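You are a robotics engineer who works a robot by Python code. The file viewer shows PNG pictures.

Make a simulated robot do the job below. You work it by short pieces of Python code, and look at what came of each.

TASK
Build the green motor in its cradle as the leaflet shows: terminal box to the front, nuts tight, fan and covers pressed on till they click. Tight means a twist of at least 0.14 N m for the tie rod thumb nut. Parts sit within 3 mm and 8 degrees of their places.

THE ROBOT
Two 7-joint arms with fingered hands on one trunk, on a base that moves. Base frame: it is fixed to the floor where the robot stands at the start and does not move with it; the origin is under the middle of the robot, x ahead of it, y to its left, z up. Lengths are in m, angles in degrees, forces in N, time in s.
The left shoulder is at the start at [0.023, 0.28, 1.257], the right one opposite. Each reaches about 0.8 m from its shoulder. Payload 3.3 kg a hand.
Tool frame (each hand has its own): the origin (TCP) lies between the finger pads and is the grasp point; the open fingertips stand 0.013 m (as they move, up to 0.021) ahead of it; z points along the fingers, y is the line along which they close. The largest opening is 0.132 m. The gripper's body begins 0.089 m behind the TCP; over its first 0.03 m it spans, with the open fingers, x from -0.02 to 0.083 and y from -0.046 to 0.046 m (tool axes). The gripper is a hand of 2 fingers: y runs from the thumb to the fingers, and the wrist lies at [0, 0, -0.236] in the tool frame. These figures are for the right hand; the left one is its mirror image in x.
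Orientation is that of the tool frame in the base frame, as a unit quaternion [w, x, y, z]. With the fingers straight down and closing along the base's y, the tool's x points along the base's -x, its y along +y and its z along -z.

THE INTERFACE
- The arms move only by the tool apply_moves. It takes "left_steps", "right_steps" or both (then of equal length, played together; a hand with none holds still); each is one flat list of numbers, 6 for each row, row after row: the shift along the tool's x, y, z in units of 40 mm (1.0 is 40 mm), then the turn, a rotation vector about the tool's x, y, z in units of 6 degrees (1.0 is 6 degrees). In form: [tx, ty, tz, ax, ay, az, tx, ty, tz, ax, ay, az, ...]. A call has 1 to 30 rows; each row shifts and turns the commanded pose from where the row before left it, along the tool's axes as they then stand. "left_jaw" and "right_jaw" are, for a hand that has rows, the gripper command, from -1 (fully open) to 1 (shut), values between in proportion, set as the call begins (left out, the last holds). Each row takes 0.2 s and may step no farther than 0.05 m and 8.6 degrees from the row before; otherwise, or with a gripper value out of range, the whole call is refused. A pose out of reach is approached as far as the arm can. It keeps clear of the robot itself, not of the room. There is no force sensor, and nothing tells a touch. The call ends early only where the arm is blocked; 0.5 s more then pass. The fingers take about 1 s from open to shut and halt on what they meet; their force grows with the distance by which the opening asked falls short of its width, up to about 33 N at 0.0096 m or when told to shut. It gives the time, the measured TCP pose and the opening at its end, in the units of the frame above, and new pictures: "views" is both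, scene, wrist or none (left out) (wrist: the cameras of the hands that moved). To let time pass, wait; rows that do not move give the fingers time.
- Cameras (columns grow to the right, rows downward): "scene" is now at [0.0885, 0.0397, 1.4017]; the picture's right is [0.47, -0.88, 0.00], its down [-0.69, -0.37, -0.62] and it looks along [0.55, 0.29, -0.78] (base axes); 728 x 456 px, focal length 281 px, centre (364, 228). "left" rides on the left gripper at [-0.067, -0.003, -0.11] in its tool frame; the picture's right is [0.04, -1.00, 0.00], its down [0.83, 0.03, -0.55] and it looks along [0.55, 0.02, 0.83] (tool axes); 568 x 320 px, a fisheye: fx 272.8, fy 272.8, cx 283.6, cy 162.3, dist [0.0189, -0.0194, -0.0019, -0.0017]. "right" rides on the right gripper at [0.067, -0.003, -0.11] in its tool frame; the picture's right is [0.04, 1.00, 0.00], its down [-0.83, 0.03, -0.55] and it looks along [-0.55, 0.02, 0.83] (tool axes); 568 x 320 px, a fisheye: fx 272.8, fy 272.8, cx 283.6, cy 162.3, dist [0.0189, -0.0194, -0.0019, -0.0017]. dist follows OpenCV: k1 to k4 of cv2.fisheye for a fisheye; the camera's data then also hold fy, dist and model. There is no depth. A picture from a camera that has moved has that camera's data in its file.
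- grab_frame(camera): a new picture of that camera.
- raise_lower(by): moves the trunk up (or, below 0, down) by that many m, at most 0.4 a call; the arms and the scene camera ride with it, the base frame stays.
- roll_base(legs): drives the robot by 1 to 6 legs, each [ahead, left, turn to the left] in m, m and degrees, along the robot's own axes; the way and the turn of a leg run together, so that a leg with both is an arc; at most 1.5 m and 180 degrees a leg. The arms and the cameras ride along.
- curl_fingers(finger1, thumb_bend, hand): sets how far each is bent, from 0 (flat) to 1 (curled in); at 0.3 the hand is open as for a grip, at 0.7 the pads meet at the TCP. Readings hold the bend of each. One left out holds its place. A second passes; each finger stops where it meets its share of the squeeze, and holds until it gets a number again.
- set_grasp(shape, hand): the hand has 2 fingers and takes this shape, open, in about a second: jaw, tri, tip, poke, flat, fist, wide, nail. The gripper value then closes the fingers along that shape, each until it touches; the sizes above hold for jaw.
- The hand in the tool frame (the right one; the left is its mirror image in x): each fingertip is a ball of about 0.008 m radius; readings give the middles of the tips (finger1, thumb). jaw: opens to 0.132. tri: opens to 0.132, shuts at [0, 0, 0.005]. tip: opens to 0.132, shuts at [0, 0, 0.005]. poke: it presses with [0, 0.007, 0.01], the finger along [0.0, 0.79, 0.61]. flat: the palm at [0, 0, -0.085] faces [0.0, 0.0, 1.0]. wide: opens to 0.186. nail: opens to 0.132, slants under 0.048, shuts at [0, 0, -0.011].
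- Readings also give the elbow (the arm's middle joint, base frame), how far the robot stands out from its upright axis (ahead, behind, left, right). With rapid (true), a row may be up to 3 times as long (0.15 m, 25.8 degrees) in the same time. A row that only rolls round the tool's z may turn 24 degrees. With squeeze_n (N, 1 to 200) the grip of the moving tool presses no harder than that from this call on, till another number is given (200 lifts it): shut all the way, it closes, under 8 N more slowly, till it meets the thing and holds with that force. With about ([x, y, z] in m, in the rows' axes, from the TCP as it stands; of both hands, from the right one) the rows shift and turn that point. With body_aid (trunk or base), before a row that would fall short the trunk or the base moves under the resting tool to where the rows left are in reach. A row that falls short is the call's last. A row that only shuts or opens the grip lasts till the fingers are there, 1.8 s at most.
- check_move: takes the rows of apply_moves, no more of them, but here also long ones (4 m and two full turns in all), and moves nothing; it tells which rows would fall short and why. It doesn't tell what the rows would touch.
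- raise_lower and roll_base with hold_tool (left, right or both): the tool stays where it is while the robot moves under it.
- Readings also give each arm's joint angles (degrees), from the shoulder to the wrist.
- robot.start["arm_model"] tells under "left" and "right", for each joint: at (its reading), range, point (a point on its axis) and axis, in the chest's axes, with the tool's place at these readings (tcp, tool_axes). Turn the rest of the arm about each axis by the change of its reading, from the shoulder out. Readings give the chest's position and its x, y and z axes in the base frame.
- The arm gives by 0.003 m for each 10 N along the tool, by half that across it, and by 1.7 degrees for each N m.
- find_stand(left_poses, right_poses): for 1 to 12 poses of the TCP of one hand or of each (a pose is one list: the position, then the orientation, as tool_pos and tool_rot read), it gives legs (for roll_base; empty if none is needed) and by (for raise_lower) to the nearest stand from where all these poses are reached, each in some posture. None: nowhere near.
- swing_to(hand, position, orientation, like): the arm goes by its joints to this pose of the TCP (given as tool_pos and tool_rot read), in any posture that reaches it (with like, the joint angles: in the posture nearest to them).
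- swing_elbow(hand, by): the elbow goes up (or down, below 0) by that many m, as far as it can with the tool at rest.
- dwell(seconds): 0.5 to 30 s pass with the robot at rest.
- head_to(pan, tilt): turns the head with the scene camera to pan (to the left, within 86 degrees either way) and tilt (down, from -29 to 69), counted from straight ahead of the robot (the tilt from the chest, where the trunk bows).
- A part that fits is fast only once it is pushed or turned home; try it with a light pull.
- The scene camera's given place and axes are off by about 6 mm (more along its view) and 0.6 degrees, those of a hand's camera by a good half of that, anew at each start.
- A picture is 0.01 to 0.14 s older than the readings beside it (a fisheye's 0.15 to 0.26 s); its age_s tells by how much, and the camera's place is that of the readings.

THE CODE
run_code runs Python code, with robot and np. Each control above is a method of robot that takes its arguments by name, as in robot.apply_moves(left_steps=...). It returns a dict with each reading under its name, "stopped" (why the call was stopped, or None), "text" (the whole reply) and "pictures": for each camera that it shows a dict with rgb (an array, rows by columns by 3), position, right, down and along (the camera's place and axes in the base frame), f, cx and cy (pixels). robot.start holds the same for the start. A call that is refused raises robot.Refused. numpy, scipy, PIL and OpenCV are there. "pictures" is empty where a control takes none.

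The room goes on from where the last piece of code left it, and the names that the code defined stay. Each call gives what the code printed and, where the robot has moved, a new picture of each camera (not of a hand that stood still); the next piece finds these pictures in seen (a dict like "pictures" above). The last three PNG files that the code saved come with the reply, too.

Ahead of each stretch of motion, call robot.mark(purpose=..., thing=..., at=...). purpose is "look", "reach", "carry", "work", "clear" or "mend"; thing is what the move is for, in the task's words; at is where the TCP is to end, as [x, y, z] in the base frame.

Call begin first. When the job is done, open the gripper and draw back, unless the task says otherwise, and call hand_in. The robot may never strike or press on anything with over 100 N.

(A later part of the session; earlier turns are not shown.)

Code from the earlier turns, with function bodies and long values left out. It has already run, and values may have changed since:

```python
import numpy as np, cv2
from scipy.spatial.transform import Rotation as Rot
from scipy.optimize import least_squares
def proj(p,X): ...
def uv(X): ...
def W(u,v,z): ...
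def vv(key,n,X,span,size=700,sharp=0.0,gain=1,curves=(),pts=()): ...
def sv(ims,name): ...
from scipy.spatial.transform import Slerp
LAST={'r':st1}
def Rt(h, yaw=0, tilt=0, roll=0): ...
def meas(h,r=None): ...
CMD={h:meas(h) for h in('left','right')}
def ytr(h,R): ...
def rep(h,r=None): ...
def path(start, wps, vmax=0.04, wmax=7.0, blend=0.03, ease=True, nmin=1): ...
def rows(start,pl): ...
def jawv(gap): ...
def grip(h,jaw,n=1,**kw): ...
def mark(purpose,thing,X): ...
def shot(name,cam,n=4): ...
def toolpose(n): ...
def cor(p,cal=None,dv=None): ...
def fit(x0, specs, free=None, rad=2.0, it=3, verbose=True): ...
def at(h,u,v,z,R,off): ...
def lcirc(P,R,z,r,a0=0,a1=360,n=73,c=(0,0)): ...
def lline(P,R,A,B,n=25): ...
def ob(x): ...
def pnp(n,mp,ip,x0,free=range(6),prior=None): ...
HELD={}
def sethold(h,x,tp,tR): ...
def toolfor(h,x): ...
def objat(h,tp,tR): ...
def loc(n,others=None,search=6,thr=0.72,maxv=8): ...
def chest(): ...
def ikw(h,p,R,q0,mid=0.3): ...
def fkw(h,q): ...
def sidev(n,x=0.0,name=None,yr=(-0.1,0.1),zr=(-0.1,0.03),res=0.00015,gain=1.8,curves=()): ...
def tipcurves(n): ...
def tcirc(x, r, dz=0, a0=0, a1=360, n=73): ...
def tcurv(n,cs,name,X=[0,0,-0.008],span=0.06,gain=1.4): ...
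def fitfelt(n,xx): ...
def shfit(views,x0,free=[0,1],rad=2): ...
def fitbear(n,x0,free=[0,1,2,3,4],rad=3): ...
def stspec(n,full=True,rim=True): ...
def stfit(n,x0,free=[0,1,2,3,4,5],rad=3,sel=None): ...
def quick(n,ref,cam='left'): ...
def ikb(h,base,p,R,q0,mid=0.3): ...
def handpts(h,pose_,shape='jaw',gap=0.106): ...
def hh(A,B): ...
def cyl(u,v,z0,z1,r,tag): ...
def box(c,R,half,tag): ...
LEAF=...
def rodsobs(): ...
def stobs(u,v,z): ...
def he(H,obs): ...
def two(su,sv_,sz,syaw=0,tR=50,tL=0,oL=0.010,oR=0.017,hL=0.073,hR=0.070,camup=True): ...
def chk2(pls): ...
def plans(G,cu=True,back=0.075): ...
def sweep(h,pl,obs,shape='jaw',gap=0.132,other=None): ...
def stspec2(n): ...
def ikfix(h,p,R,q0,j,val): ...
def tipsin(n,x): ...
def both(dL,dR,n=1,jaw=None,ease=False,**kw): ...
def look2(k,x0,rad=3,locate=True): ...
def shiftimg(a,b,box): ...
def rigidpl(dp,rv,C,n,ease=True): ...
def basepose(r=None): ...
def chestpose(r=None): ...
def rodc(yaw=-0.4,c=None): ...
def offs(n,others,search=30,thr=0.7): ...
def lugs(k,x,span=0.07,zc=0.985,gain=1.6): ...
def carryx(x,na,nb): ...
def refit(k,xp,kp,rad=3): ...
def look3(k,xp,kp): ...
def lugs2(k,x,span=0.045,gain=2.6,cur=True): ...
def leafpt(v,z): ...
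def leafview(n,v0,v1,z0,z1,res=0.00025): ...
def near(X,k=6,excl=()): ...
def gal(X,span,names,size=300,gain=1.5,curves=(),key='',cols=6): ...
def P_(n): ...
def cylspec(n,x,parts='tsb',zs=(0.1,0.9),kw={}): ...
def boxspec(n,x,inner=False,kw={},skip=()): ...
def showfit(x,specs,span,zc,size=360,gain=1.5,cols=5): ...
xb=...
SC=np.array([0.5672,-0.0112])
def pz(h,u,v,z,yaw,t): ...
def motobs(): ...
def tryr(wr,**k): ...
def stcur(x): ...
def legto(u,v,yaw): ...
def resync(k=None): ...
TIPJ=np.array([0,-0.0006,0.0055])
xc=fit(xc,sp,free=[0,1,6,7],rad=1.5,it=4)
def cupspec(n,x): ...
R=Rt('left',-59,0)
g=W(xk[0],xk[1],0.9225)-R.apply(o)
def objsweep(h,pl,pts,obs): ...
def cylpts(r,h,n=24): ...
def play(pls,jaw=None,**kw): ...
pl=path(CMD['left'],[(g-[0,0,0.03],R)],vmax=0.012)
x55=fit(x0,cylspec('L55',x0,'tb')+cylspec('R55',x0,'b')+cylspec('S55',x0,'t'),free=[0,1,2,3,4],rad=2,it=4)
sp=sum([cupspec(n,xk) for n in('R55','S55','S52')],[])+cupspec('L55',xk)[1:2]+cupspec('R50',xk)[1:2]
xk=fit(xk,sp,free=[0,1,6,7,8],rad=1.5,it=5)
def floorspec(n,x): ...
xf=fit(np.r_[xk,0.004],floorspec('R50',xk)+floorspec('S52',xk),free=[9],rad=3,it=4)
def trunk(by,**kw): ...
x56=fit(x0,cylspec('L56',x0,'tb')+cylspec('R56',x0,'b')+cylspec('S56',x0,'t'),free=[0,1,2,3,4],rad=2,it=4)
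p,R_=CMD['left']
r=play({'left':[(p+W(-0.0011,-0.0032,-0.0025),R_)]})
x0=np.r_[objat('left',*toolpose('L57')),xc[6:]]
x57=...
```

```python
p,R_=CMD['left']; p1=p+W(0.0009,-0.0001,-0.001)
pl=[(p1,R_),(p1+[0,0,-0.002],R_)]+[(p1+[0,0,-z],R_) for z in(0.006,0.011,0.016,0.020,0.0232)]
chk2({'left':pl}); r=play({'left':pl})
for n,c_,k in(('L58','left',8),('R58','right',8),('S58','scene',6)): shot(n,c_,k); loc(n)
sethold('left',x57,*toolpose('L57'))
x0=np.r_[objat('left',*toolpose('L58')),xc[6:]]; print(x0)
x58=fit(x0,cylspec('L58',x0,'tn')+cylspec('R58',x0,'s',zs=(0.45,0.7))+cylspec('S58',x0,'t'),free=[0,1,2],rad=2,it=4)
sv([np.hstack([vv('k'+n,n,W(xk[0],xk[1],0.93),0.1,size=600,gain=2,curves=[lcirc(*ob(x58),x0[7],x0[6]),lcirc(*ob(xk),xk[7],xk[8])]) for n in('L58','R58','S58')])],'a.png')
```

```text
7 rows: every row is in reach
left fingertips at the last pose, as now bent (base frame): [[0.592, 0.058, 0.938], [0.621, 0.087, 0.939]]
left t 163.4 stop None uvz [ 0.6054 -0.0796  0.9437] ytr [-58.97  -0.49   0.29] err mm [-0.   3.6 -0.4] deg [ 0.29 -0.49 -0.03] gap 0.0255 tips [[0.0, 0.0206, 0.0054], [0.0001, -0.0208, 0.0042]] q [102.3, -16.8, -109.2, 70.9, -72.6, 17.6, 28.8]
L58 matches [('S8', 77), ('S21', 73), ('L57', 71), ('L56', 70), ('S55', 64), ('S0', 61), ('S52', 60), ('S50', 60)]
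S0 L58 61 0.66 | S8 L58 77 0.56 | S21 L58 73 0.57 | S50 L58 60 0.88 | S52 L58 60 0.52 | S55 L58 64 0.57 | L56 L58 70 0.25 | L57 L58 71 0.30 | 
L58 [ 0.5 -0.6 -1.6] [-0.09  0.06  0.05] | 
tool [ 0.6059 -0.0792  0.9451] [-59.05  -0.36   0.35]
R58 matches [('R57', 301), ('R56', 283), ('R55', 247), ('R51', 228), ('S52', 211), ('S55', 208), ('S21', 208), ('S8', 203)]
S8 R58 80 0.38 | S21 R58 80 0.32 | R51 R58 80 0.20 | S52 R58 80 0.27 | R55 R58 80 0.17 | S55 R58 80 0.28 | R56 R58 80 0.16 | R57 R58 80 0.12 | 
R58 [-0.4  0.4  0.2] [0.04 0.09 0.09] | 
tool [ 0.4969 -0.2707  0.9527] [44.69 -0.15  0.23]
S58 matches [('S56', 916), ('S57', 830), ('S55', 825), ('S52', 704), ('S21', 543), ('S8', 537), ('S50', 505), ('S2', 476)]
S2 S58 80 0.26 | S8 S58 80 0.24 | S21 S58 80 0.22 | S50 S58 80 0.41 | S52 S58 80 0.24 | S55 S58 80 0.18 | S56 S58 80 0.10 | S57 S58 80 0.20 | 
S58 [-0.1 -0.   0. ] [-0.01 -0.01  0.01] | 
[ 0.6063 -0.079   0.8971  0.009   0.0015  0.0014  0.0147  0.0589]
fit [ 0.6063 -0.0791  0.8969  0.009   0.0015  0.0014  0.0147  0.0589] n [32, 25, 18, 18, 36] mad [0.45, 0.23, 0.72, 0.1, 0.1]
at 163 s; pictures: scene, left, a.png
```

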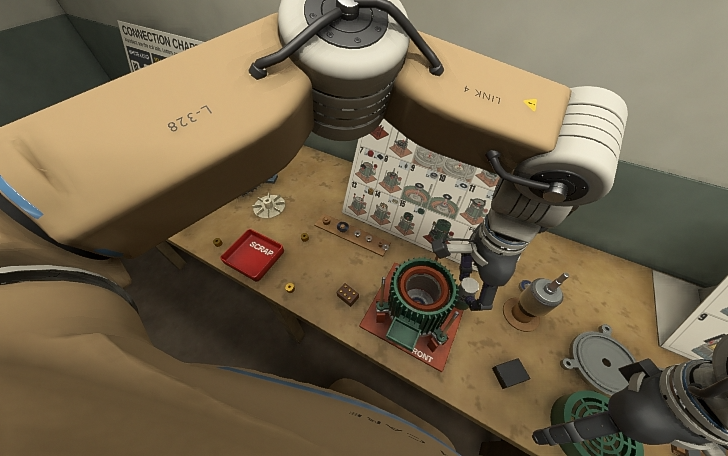

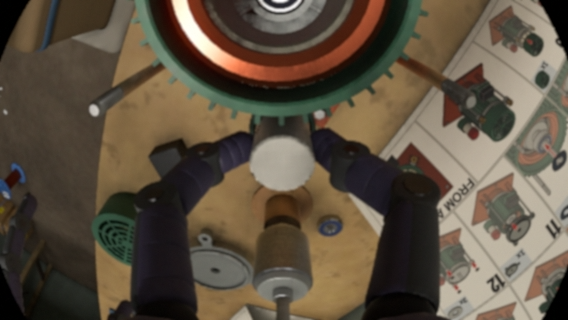

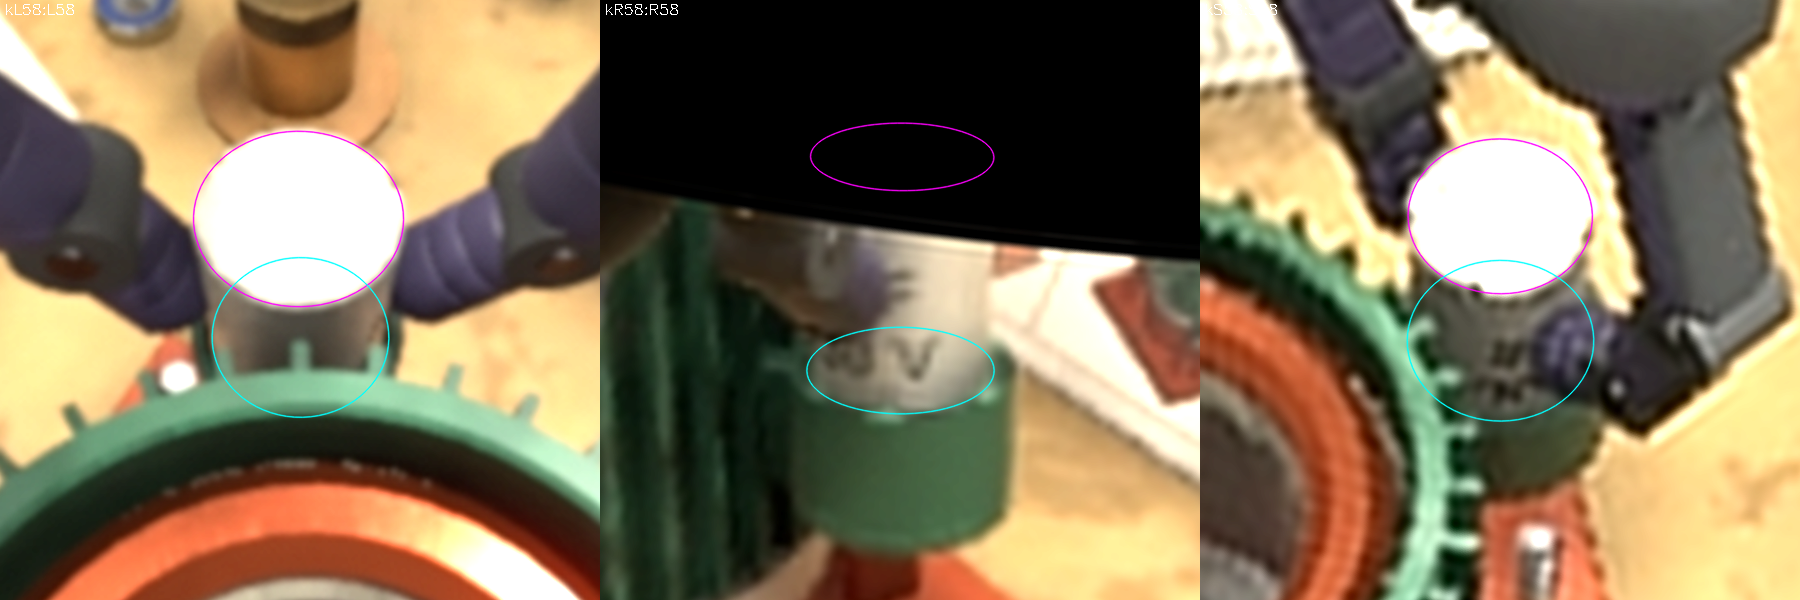

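```python
p,R_=CMD['left']; mark('clear','capacitor',p+[0,0,0.06])
play({'left':[(p+[0,0,-0.0007],R_)]*2},{'left':jawv(0.058)})
CMD['left']=(toolpose('L58')[0]-[0,0,0.0007],R_)
CAPM=cyl(0.6063,-0.0795,0.897,0.956,0.015,'capacitor')
Rb=Rt('left',np.degrees(xb[5]),0); gb=at('left',xb[0],xb[1],0.8362,Rb,TIPJ); p=CMD['left'][0]
wp=[(p+[0,0,0.075],R_),(W(0.555,0.10,1.025),Rt('left',-25,0)),(gb+[0,0,0.06],Rb),(gb+[0,0,0.012],Rb)]
pl=path(CMD['left'],wp,vmax=0.03,blend=0.03)
sweep('left',pl,motobs()+[CAPM,LEAF],gap=0.058); c=chk2({'left':pl})
if 'every row' in c['text']:
    mark('reach','terminal block',gb); r=play({'left':pl})
    for n,c_,k in(('L59','left',8),('S59','scene',8)): shot(n,c_,k); loc(n)
    sp=boxspec('L59',xb)+boxspec('R7',xb)+boxspec('L14',xb)+boxspec('S59',xb); xb59=fit(xb,sp,free=[0,1,5,6,7,8],rad=2,it=4); print(np.degrees(xb59[5]))
    sv([showfit(xb59,sp,0.08,0.01,size=450,cols=4)],'a.png')
```

```text
left t 164.8 stop None uvz [ 0.6067 -0.0794  0.9415] ytr [-58.97  -0.39   0.34] err mm [ 1.3  3.8 -1.9] deg [ 0.34 -0.39 -0.03] gap 0.0576 tips [[-0.0002, 0.0367, 0.0047], [-0.0002, -0.0386, 0.0043]] q [102.2, -16.7, -109.2, 71.1, -72.5, 17.3, 28.9]
left clearance mm [('rod120', (3.4, 'PIP', 11)), ('capacitor', (13.3, 'distal', 0)), ('stator', (20.3, 'distal', 0)), ('rod0', (21.4, 'distal', 4)), ('cup', (26.7, 'distal', 0))]
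16 rows: every row is in reach
left fingertips at the last pose, as now bent (base frame): [[0.49, 0.221, 0.848], [0.487, 0.296, 0.849]]
left t 169.0 stop None uvz [0.5375 0.1291 0.8525] ytr [-12.35   0.01   0.46] err mm [-0.4  0.3 -1.2] deg [0.46 0.01 0.13] gap 0.0577 tips [[-0.0002, 0.0367, 0.0047], [-0.0002, -0.0386, 0.0043]] q [94.6, 21.4, -122.1, 117.1, -61.2, -10.5, 79.1]
L59 matches [('S57', 219), ('S56', 155), ('S58', 153), ('S55', 146), ('S0', 133), ('S21', 117), ('S8', 113), ('S1', 113)]
S0 L59 80 0.57 | S1 L59 80 0.52 | S8 L59 80 0.55 | S21 L59 80 0.56 | S55 L59 80 0.47 | S56 L59 80 0.46 | S57 L59 80 0.54 | S58 L59 80 0.51 | 
L59 [ 1.  -0.7 -1.3] [-0.1   0.02  0.08] | 
tool [0.5374 0.1299 0.8532] [-12.45   0.19   0.54]
S59 matches [('S57', 544), ('S55', 541), ('S56', 532), ('S58', 529), ('S52', 481), ('S8', 471), ('S21', 467), ('S2', 426)]
S2 S59 80 0.28 | S8 S59 80 0.24 | S21 S59 80 0.24 | S52 S59 80 0.17 | S55 S59 80 0.24 | S56 S59 80 0.12 | S57 S59 80 0.15 | S58 S59 80 0.14 | 
S59 [-0.1  0.   0. ] [-0.02 -0.01  0.01] | 
fit [ 0.5378  0.1298  0.82    0.      0.     -0.1933  0.0139  0.0194  0.0205] n [12, 12, 14, 0, 14, 14, 14, 14, 14, 14, 14, 14, 14, 14, 14, 14, 14, 14, 12, 13, 12, 14, 14, 14] mad [1.0, 0.62, 0.13, None, 0.16, 0.19, 0.1, 0.06, 0.05, 0.03, 0.08, 0.12, 0.58, 0.43, 0.17, 0.53, 0.08, 0.09, 0.08, 0.19, 0.08, 0.23, 0.3, 0.06]
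-11.077636027176647
at 169 s; pictures: scene, left, a.png
```

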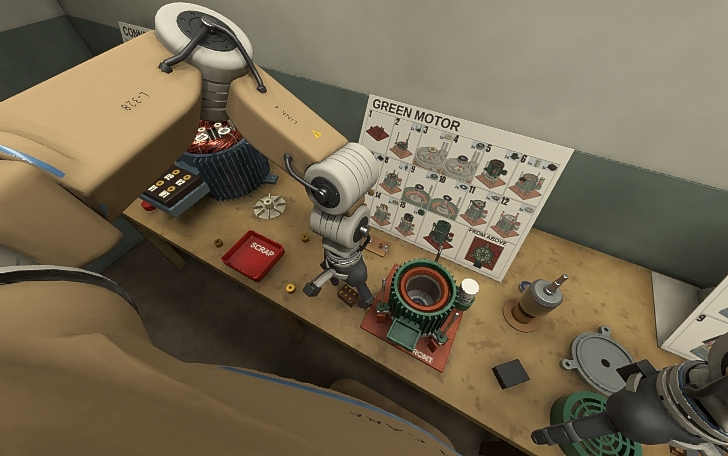

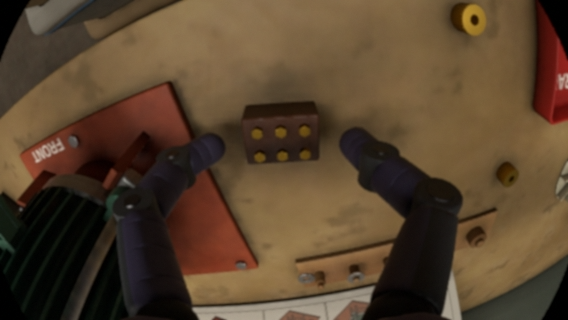

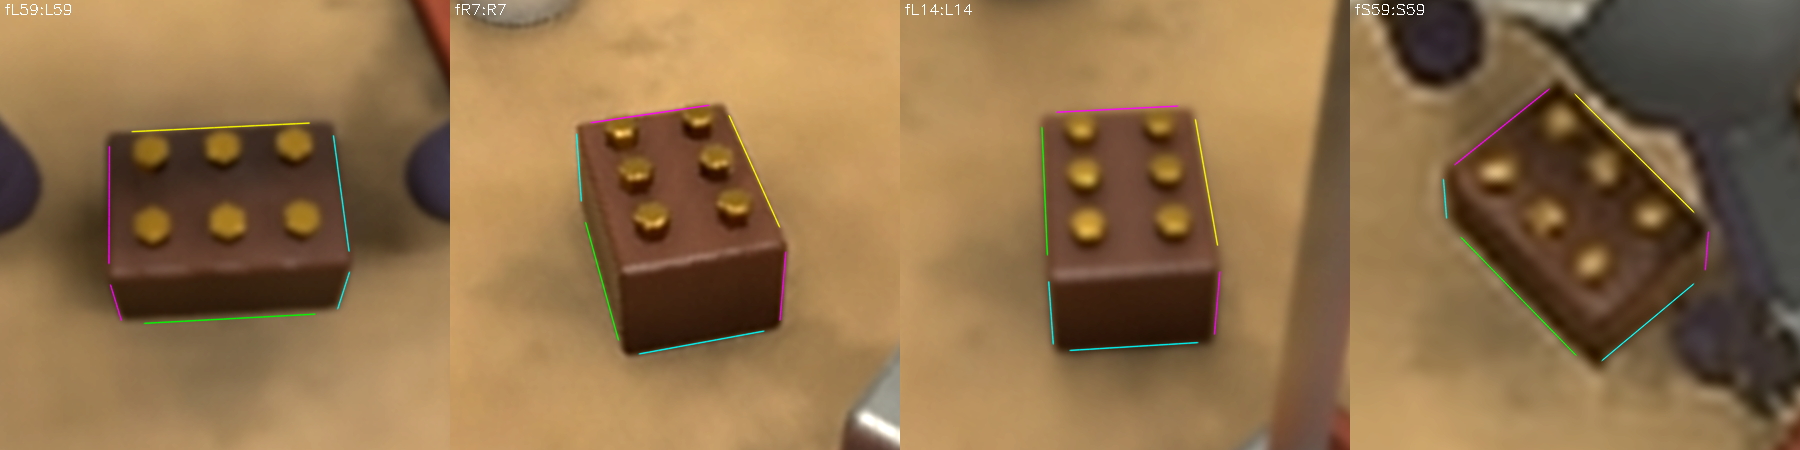

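```python
XT=W(SC[0]-0.078,SC[1],0.92)
l=near(XT,40); print(l)
names=['R50','R49','S52','S55','S59','S51','L59','R55']
xt=np.array([SC[0]-0.078,SC[1],0.9127,0,0,0,0.018,0.024,0.012,0.015,0.0207,0.005])
def rect(x,a,b,z): return lline(*ob(x),[a,b,z],[a,-b,z],2).tolist()+lline(*ob(x),[-a,-b,z],[-a,b,z],2).tolist()+lline(*ob(x),[a,b,z],[a,b,z],1).tolist()
def traycur(x): return [np.array(rect(x,x[6],x[7],x[8])),np.array(rect(x,x[9],x[10],x[8])),np.array(rect(x,x[9],x[10],x[11]))]
sv([gal(XT,0.08,names,size=450,gain=2.2,cols=4)],'a.png')
sv([gal(XT,0.08,names,size=450,gain=2.2,cols=4,curves=traycur(xt))],'b.png')
```

```text
[(0.058, 'R7'), (0.167, 'R50'), (0.168, 'R49'), (0.177, 'R48'), (0.202, 'L49'), (0.202, 'L50'), (0.21, 'L48'), (0.264, 'R47'), (0.281, 'R46'), (0.283, 'L47'), (0.284, 'R45'), (0.297, 'R44'), (0.299, 'L46'), (0.303, 'L45'), (0.32, 'L44'), (0.335, 'R21'), (0.336, 'R13'), (0.336, 'R8'), (0.347, 'R56'), (0.347, 'R57'), (0.347, 'R58'), (0.348, 'L51'), (0.368, 'R51'), (0.369, 'R55'), (0.39, 'R0'), (0.493, 'S21'), (0.493, 'S24'), (0.493, 'S6'), (0.494, 'S1'), (0.494, 'S8'), (0.495, 'S10'), (0.495, 'S2'), (0.5, 'S58'), (0.501, 'S56'), (0.503, 'S57'), (0.504, 'S59'), (0.547, 'S52'), (0.547, 'S55'), (0.557, 'L1'), (0.619, 'S0')]
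at 169 s; pictures: a.png, b.png
```

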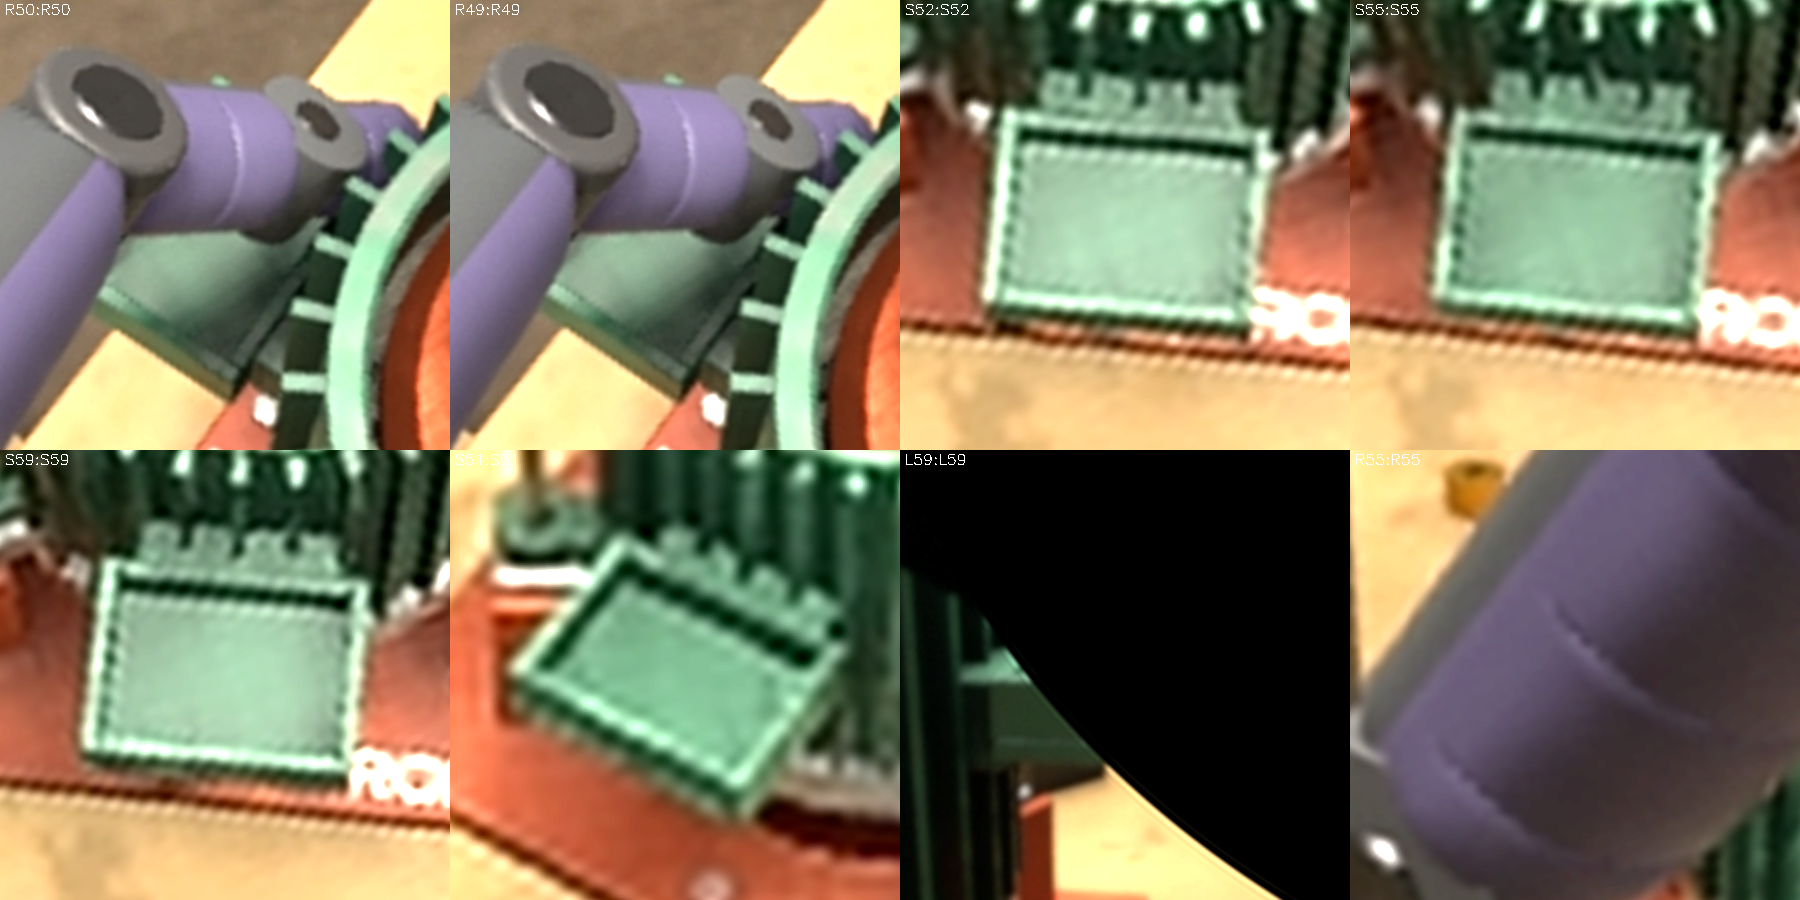

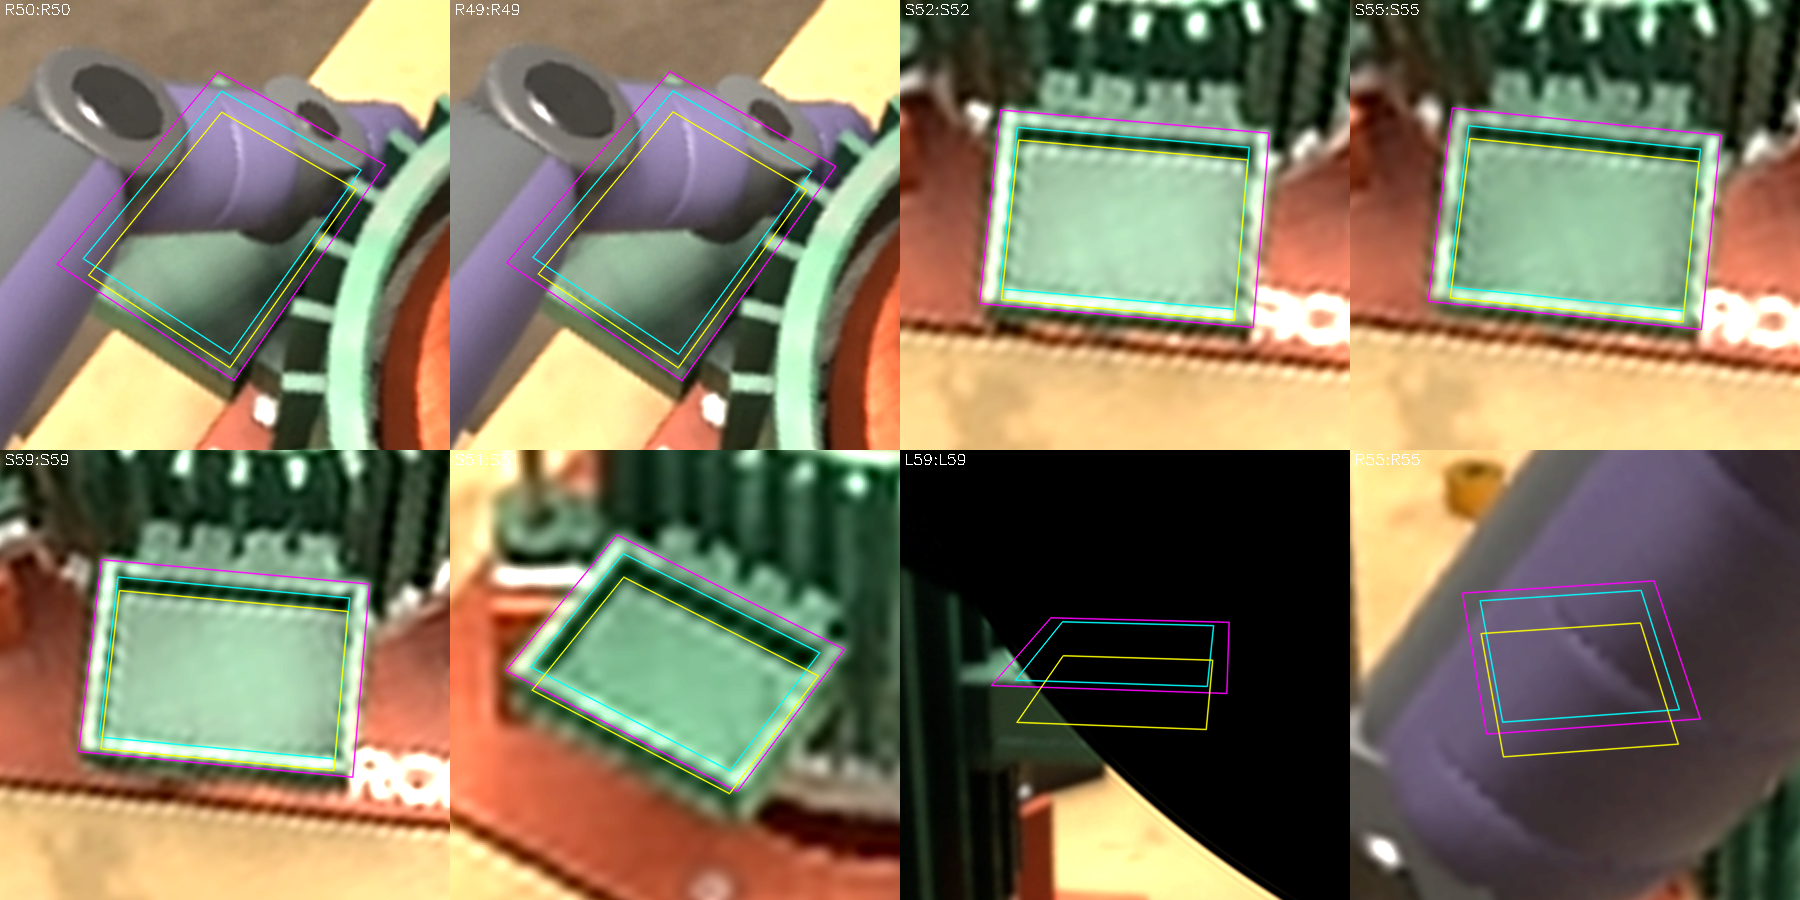

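```python
xb=xb59; CMD['left']=(toolpose('L59')[0],CMD['left'][1])
Rb=Rt('left',np.degrees(xb[5]),0,-0.4); gb=at('left',xb[0],xb[1],0.8362,Rb,TIPJ)
play({'left':path(CMD['left'],[(gb,Rb)],vmax=0.007)})
grip('left',1,n=1,squeeze_n=12)
shot('L60','left',8); loc('L60')
sp=boxspec('L60',xb,inner=False); x60=fit(xb,sp,free=[0,1,5],rad=2,it=4); print(np.degrees(x60[5]))
tp,tR=toolpose('L60'); sethold('left',x60,tp,tR); print(HELD['left'][0]); CMD['left']=(tp,CMD['left'][1])
sv([showfit(x60,sp,0.08,0.01,size=600,cols=1)],'a.png')
```

```text
left t 170.0 stop None uvz [0.5362 0.1283 0.8412] ytr [-10.86   0.     0.  ] err mm [-1.5 -0.9 -0.5] deg [ 0.4   0.   -0.21] gap 0.0577 tips [[-0.0002, 0.0367, 0.0047], [-0.0002, -0.0386, 0.0043]] q [92.6, 21.7, -122.5, 115.5, -60.0, -11.6, 78.6]
left t 171.5 stop None uvz [0.5364 0.1283 0.8411] ytr [-10.98   0.     0.  ] err mm [-1.3 -0.9 -0.6] deg [ 0.4  0.  -0.1] gap 0.0363 tips [[0.0, 0.0253, 0.0051], [-0.0006, -0.0268, 0.0038]] q [92.6, 21.7, -122.6, 115.5, -60.0, -11.7, 78.6]
L60 matches [('S57', 200), ('S56', 177), ('S58', 176), ('S55', 171), ('L59', 139), ('S0', 137), ('S50', 122), ('S8', 115)]
S0 L60 80 0.55 | S8 L60 80 0.51 | S50 L60 80 0.81 | S55 L60 80 0.54 | S56 L60 80 0.62 | S57 L60 80 0.62 | S58 L60 80 0.56 | L59 L60 80 0.33 | 
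L60 [ 1.  -0.  -0.8] [-0.1  -0.07  0.08] | 
tool [0.5373 0.1286 0.8418] [-11.1    0.07  -0.06]
fit [ 0.5381  0.1285  0.82    0.      0.     -0.1719  0.0139  0.0194  0.0205] n [13, 7, 14, 14, 14, 14] mad [0.23, 0.55, 0.16, 0.7, 0.37, 0.21]
-9.849715461299377
[ 0.0008 -0.0001  0.0218]
at 172 s; pictures: scene, left, a.png
```

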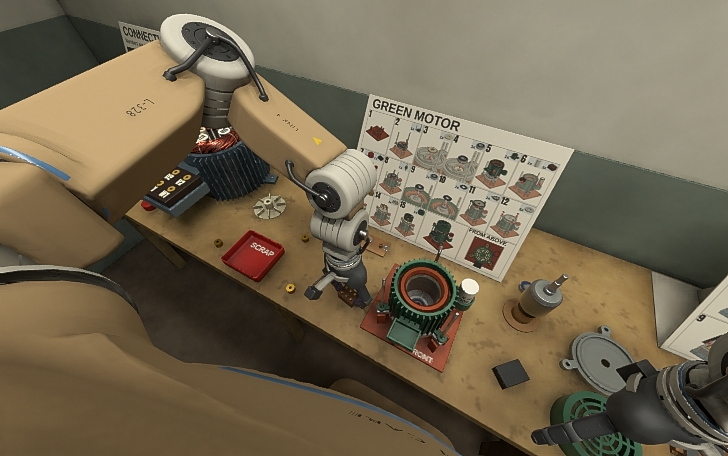

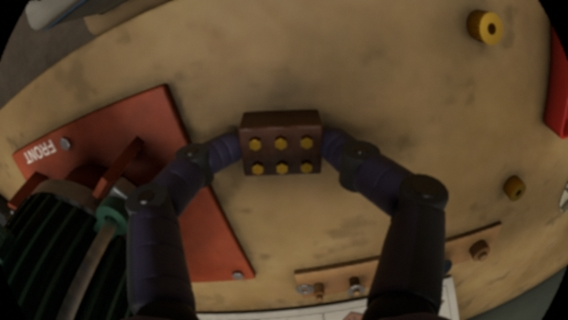

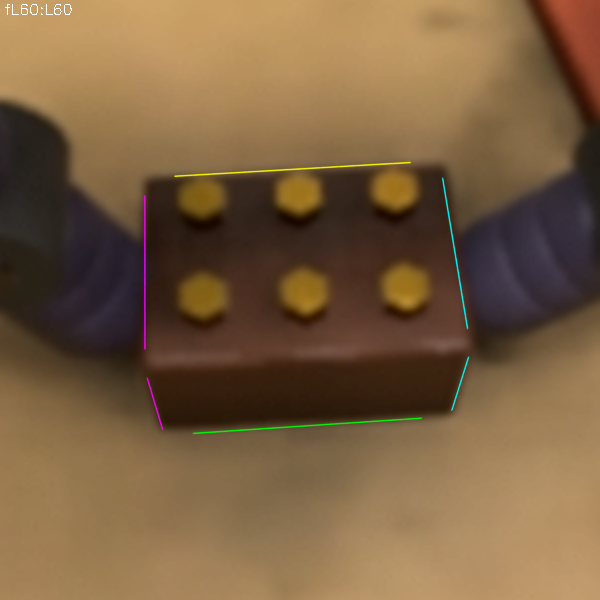

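```python
def boxpts(a,b,h): return np.array([[i*a,j*b,k*h] for i in(-1,0,1) for j in(-1,-0.5,0,0.5,1) for k in(0,0.5,1)])
def sweepm(h,pl,obs,shape='jaw',gap=0.132,other=None):
    best={}; P=[CMD[h]]+pl
    for i in range(len(P)-1):
        for t in(0.25,0.5,0.75,1.0):
            ps=(P[i][0]*(1-t)+P[i+1][0]*t,Slerp([0,1],Rot.concatenate([P[i][1],P[i+1][1]]))(t)); H=handpts(h,ps,shape,gap)
            for d,tag,part in he(H,obs)+([(hh(H,other[min(i,len(other)-1)])[0][1],'other hand','')] if other else []):
                if d<best.get(tag,(1e9,))[0]: best[tag]=(float(d),part,i)
    o=sorted(best.items(),key=lambda t:t[1][0])[:5]; print(h,'clearance mm',o); return o[0][1][0]
xg=np.array([xt[0],xt[1],0.9307,0,0,np.radians(0.3)]); g,Rg=toolfor('left',xg); print(uv(g),ytr('left',Rg))
p,R_=CMD['left']
wp=[(p+W(-0.008,0.004,0.035),R_),(W(0.482,0.115,0.965),Rg),(g+W(-0.004,0.01,0.016),Rg),(g,Rg)]
pl=path(CMD['left'],wp,vmax=0.028,blend=0.025)
objsweep('left',pl,boxpts(0.014,0.0195,0.023),motobs()); m=sweepm('left',pl,motobs(),gap=0.036,other=[handpts('right',CMD['right'],'jaw',0.132)]); c=chk2({'left':pl})
if 'every row' in c['text'] and m>5:
    mark('carry','terminal block',g-[0,0,0.014]); r=play({'left':pl})
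    for n,c_,k in(('L61','left',10),('S61','scene',8),('R61','right',6)): shot(n,c_,k); loc(n)
    x0=np.r_[objat('left',*toolpose('L61')),xb[6:]]; print(x0)
    def blkcur(x): return [np.array(rect(x,x[6],x[7],0)),np.array(rect(x,x[6],x[7],x[8]))]
    sv([gal(XT+[0,0,0.012],0.085,['L61','S61','R61'],size=600,gain=2.2,cols=3,curves=blkcur(x0)+traycur(xt)[:2])],'a.png')
    sv([gal(XT+[0,0,0.012],0.085,['L61','S61','R61'],size=600,gain=2.2,cols=3)],'b.png')
```

```text
[ 0.4884 -0.0112  0.9525] [-0.95  0.07 -0.06]
held clearance mm [(6.0, 'box', 11), (7.0, 'stator', 11), (31.9, 'rod120', 9), (47.4, 'rod240', 11), (99.4, 'cup', 11)]
left clearance mm [('box', (13.8, 'distal', 11)), ('stator', (17.1, 'distal', 11)), ('rod120', (17.8, 'PIP', 0)), ('rod240', (30.0, 'PIP', 11)), ('rod0', (127.7, 'PIP', 0))]
12 rows: every row is in reach
left fingertips at the last pose, as now bent (base frame): [[0.483, 0.084, 0.946], [0.471, 0.134, 0.947]]
left t 174.9 stop None uvz [ 0.4898 -0.0128  0.9514] ytr [-0.63 -0.07  0.35] err mm [ 1.4 -1.6 -1.1] deg [ 0.42 -0.15 -0.32] gap 0.0355 tips [[0.0, 0.0253, 0.0051], [-0.0006, -0.0268, 0.0038]] q [107.8, -4.2, -106.4, 118.3, -66.9, 6.9, 119.9]
L61 matches [('S55', 245), ('S57', 239), ('S56', 238), ('S58', 233), ('S50', 227), ('S42', 223), ('S6', 187), ('S52', 178)]
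S6 L61 80 0.55 | S42 L61 80 0.64 | S50 L61 80 0.77 | S52 L61 80 0.51 | S55 L61 80 0.52 | S56 L61 80 0.52 | S57 L61 80 0.45 | S58 L61 80 0.56 | 
L61 [ 0.5 -0.3 -0.6] [-0.01 -0.08  0.2 ] | 
tool [ 0.4896 -0.0128  0.9516] [-0.95  0.04  0.45]
S61 matches [('S55', 883), ('S56', 854), ('S58', 853), ('S57', 846), ('S52', 744), ('S59', 630), ('S21', 623), ('S8', 616)]
S8 S61 80 0.20 | S21 S61 80 0.23 | S52 S61 80 0.30 | S55 S61 80 0.27 | S56 S61 80 0.23 | S57 S61 80 0.10 | S58 S61 80 0.18 | S59 S61 80 0.12 | 
S61 [-0.1  0.4 -0. ] [ 0.02 -0.01  0.  ] | 
R61 matches [('R57', 298), ('R58', 296), ('R56', 281), ('R55', 245), ('R51', 232), ('S55', 210), ('S52', 209), ('S21', 207)]
S21 R61 80 0.31 | R51 R61 80 0.21 | S52 R61 80 0.27 | R55 R61 80 0.18 | S55 R61 80 0.26 | R56 R61 80 0.16 | R57 R61 80 0.12 | R58 R61 80 0.11 | 
R61 [ 0.5 -0.1 -0.2] [-0.    0.06  0.13] | 
tool [ 0.4969 -0.2705  0.9526] [44.71 -0.19  0.23]
[ 0.4903 -0.0125  0.9298  0.0089  0.0005  0.0052  0.0139  0.0194  0.0205]
at 175 s; pictures: scene, left, a.png, b.png
```

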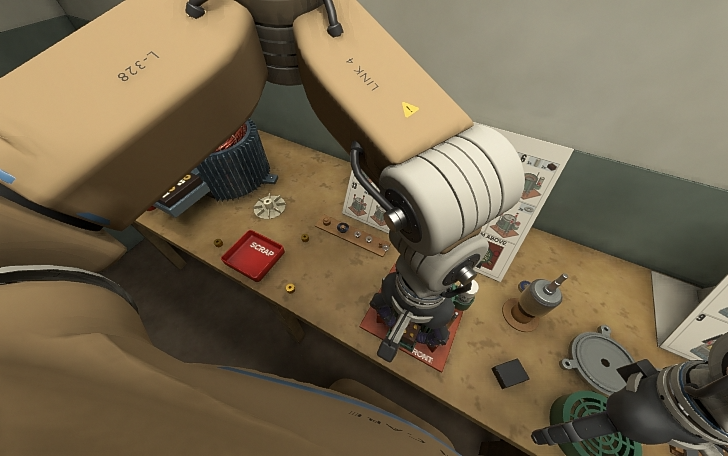

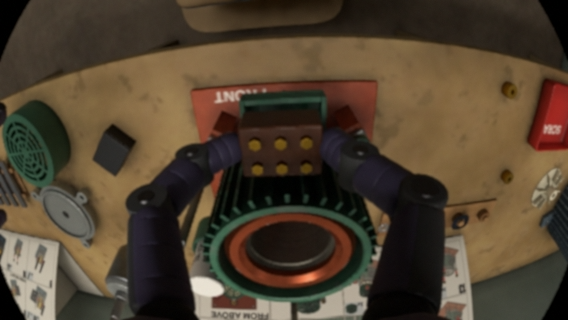

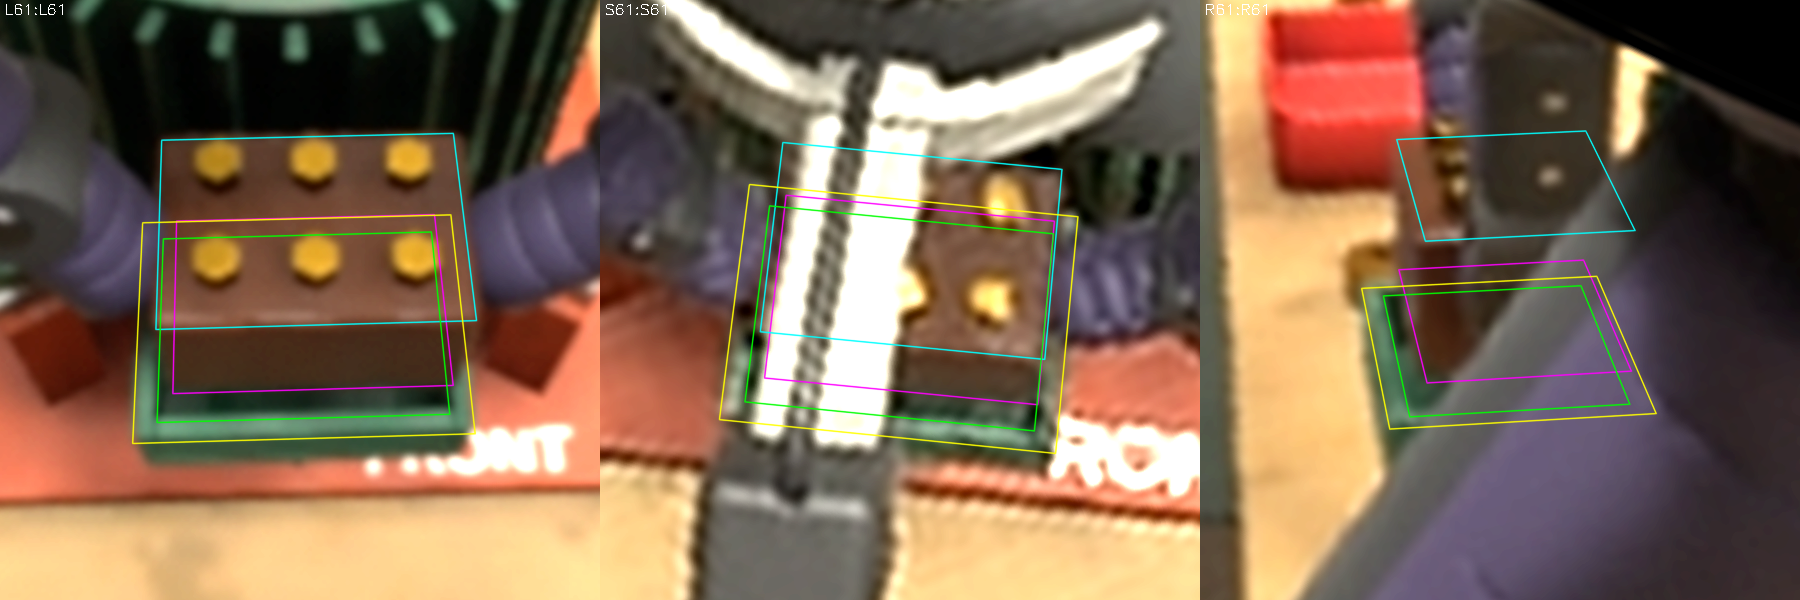

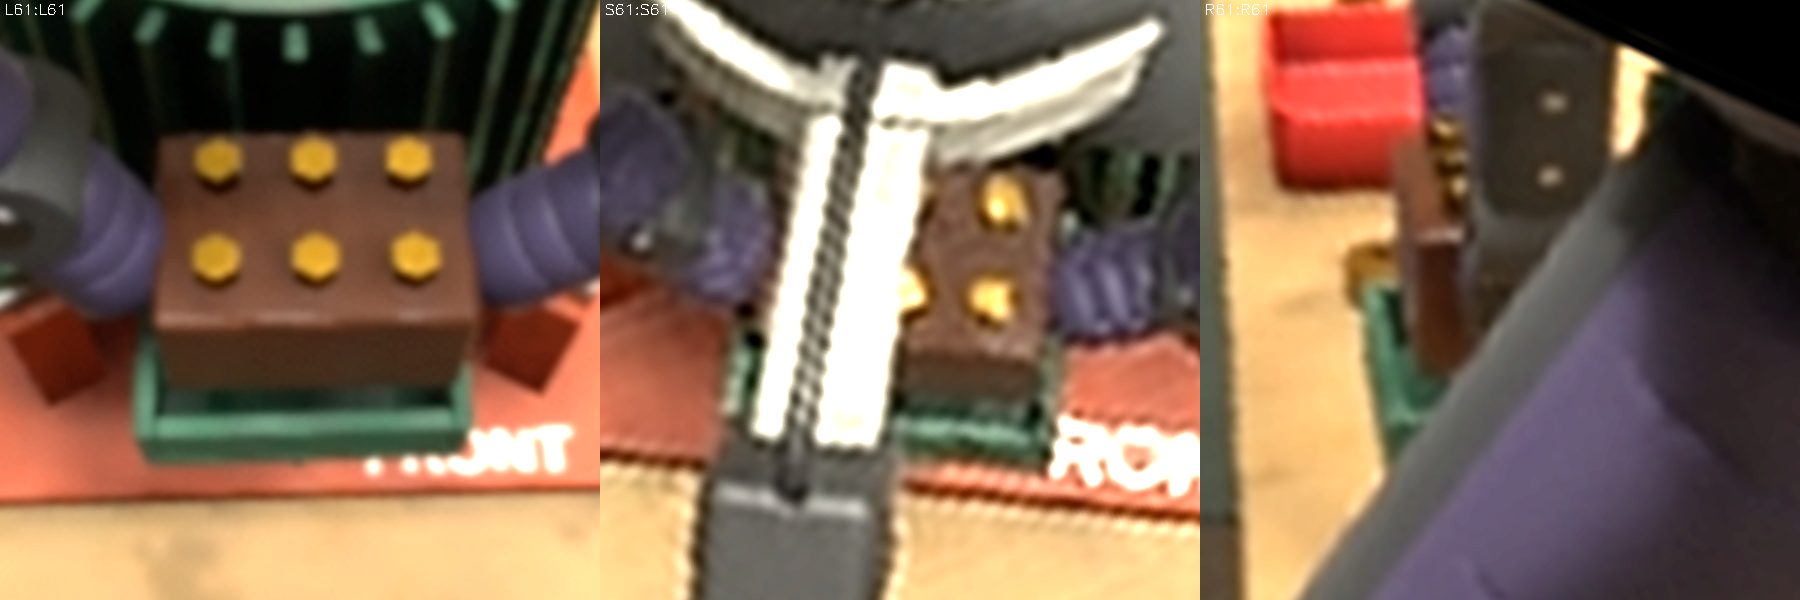

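```python
def seg(n,fa,fb,kw={},k=16): return (n,lambda x:lline(*ob(x),fa(x),fb(x),k),kw)
G=dict(ch=[0,1,0]); GR=dict(ch=[-1,1,0])
def trayspec(n,full=True):
    e=0.8 if full else -0.55
    o=[seg(n,lambda x:[-x[6],-.8*x[7],x[8]],lambda x:[-x[6],.8*x[7],x[8]],G),seg(n,lambda x:[-x[9],-.8*x[10],x[8]],lambda x:[-x[9],.8*x[10],x[8]],G)]
    o+=[seg(n,lambda x,s=s:[-.9*x[6],s*x[7],x[8]],lambda x,s=s:[e*x[6],s*x[7],x[8]],GR) for s in(1,-1)]
    if full: o+=[seg(n,lambda x:[x[9],-.8*x[10],x[8]],lambda x:[x[9],.8*x[10],x[8]],G)]
    return o
spt=trayspec('L61',False)+trayspec('S59')+trayspec('S52')+trayspec('S51')+[seg('R61',lambda x:[-x[6],-.5*x[7],x[8]],lambda x:[-x[6],.8*x[7],x[8]],GR)]
xt=fit(xt,spt,free=[0,1,2,5,6,7,9],rad=1.2,it=5); print(np.degrees(xt[5]))
RG=dict(ch=[1,-1,0])
def blkspec(n):
    o=[seg(n,lambda x:[x[6],-.8*x[7],x[8]],lambda x:[x[6],.8*x[7],x[8]],RG),seg(n,lambda x:[-x[6],-.8*x[7],0],lambda x:[-x[6],.8*x[7],0],RG)]
    o+=[seg(n,lambda x,s=s:[-.8*x[6],s*x[7],x[8]],lambda x,s=s:[.8*x[6],s*x[7],x[8]],dict(ch=[1,0,-1])) for s in(1,-1)]
    o+=[seg(n,lambda x,s=s:[-x[6],s*x[7],0.1*x[8]],lambda x,s=s:[-x[6],s*x[7],0.7*x[8]],RG,8) for s in(1,-1)]
    return o
spb=blkspec('L61')+[seg('R61',lambda x:[-x[6],x[7],0.45*x[8]],lambda x:[-x[6],x[7],0.9*x[8]],dict(ch=[1,1,1]),8),seg('R61',lambda x:[-x[6],-.8*x[7],0],lambda x:[-x[6],0.5*x[7],0],RG),seg('S61',lambda x:[-x[6],-.85*x[7],0],lambda x:[-x[6],-0.1*x[7],0],RG),seg('S61',lambda x:[x[6],-.85*x[7],x[8]],lambda x:[x[6],-0.2*x[7],x[8]],RG)]
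x61=fit(x0,spb,free=[0,1,2,4,5,7],rad=1.5,it=5); print(np.degrees(x61[3:6]),'offset mm',(x61[:2]-xt[:2])*1e3,'gap',x61[2]-xt[2]-xt[8])
sv([np.vstack([showfit(xt,spt,0.075,0.012,size=360,gain=2.2),showfit(x61,spb,0.075,0.008,size=360,gain=2.2)])],'a.png')
```

```text
fit [ 0.4887 -0.0112  0.9114  0.      0.      0.004   0.0164  0.0243  0.012   0.0164  0.0207  0.005 ] n [16, 16, 16, 16, 16, 16, 16, 16, 16, 16, 16, 16, 16, 16, 16, 16, 16, 14, 16, 2] mad [0.19, 0.3, 0.15, 0.25, 0.17, 0.06, 0.15, 0.13, 0.05, 0.18, 0.18, 0.04, 0.21, 0.08, 0.05, 0.05, 0.2, 0.33, 0.08, 0.92]
0.23199905790513228
fit [ 0.4892 -0.0128  0.9333  0.0089 -0.0577 -0.035   0.0139  0.0192  0.0205] n [13, 15, 8, 14, 8, 3, 8, 13, 16, 16] mad [0.23, 0.15, 0.28, 0.33, 0.12, 0.61, 0.17, 0.38, 0.14, 0.19]
[ 0.5099 -3.3052 -2.0078] offset mm [ 0.4564 -1.5731] gap 0.009901792573820966
at 175 s; pictures: a.png
```

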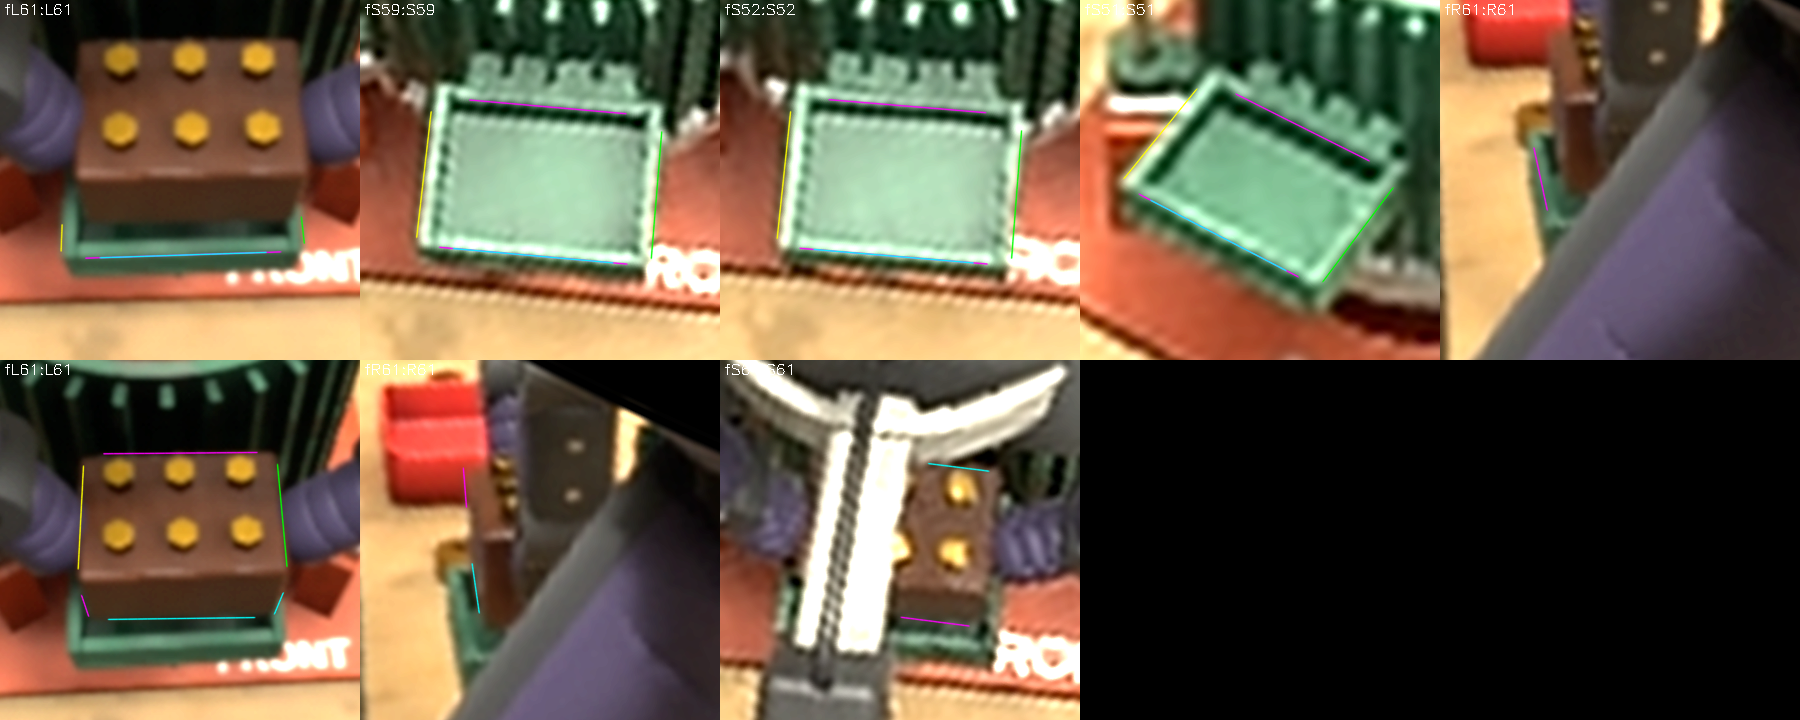

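```python
def blob(p,X,chan,rad=5.5):
    m=proj(p,X); im=p['rgb'].astype(np.float32)@np.array(chan,np.float32)
    for it in range(4):
        yy,xx=np.mgrid[int(m[1])-9:int(m[1])+10,int(m[0])-9:int(m[0])+10]; d=np.hypot(xx-m[0],yy-m[1]); val=im[yy,xx]
        ring=(d>rad)&(d<rad+2); bg=np.median(val[ring]); pk=np.percentile(val[d<rad],85); w=np.clip((val-bg)/(pk-bg)-0.35,0,0.45)*(d<rad+1)
        m=np.array([(w*xx).sum(),(w*yy).sum()])/w.sum()
    return m
def postpts(x,q): return np.array([ob(x)[0]+ob(x)[1].apply([i*q[0],j*q[1],q[2]]) for i in(-1,1) for j in(-1,0,1)])
q=np.array([0.007,0.012,0.0235]); CH=[0,1,-1]
obs={n:np.array([blob(cor(n),X,CH,rad) for X in postpts(x,q)]) for n,x,rad in(('L59',xb,6),('L60',x60,6.5),('L61',x0,6.5))}
print(np.round(obs['L60'],2),np.round(obs['L61']-obs['L60'],2))
s=least_squares(lambda d:np.r_[(proj(cor('L59'),postpts(xb,d[:3]*1e-3))-obs['L59']).ravel(),(proj(cor('L60'),postpts(x60+np.r_[d[3:5]*1e-3,0,0,0,d[5]*1e-2,0,0,0],d[:3]*1e-3))-obs['L60']).ravel()],np.r_[q*1e3,0,0,0]); print(s.x,np.abs(s.fun).max()); q=s.x[:3]*1e-3
for n,x in(('L60',x60),('L61',x0)):
    f=lambda d:x+np.r_[d[:3]*1e-3,np.radians(d[3:6]),0,0,0]
    s=least_squares(lambda d:np.r_[(proj(cor(n),postpts(f(d),q))-obs[n]).ravel()/0.1,d[2]/0.7,d[3]/1],np.zeros(6)); print(n,np.round(f(s.x),4),np.round(np.degrees(f(s.x)[3:6]),2),np.abs(s.fun[:12]).max()*0.1)
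x61=f(s.x)
```

```text
[[254.64 144.22]
 [280.25 143.28]
 [306.28 142.59]
 [257.24 169.1 ]
 [281.53 168.32]
 [306.09 167.81]] [[-0.33  0.61]
 [-0.21  0.57]
 [-0.3   0.32]
 [-0.21  0.4 ]
 [-0.11  0.41]
 [-0.13  0.26]]
[ 6.9999 11.9258 25.1288 -0.2783 -0.0772 -2.2279] 0.1855877969398989
L60 [ 0.5378  0.1286  0.8202  0.0058 -0.0045 -0.1918  0.0139  0.0194  0.0205] [  0.33  -0.26 -10.99] 0.10100329489719684
L61 [ 0.4899 -0.0127  0.9302  0.0131  0.0057 -0.011   0.0139  0.0194  0.0205] [ 0.75  0.32 -0.63] 0.07795712917456399
at 175 s; pictures: none, as the robot has not moved
```

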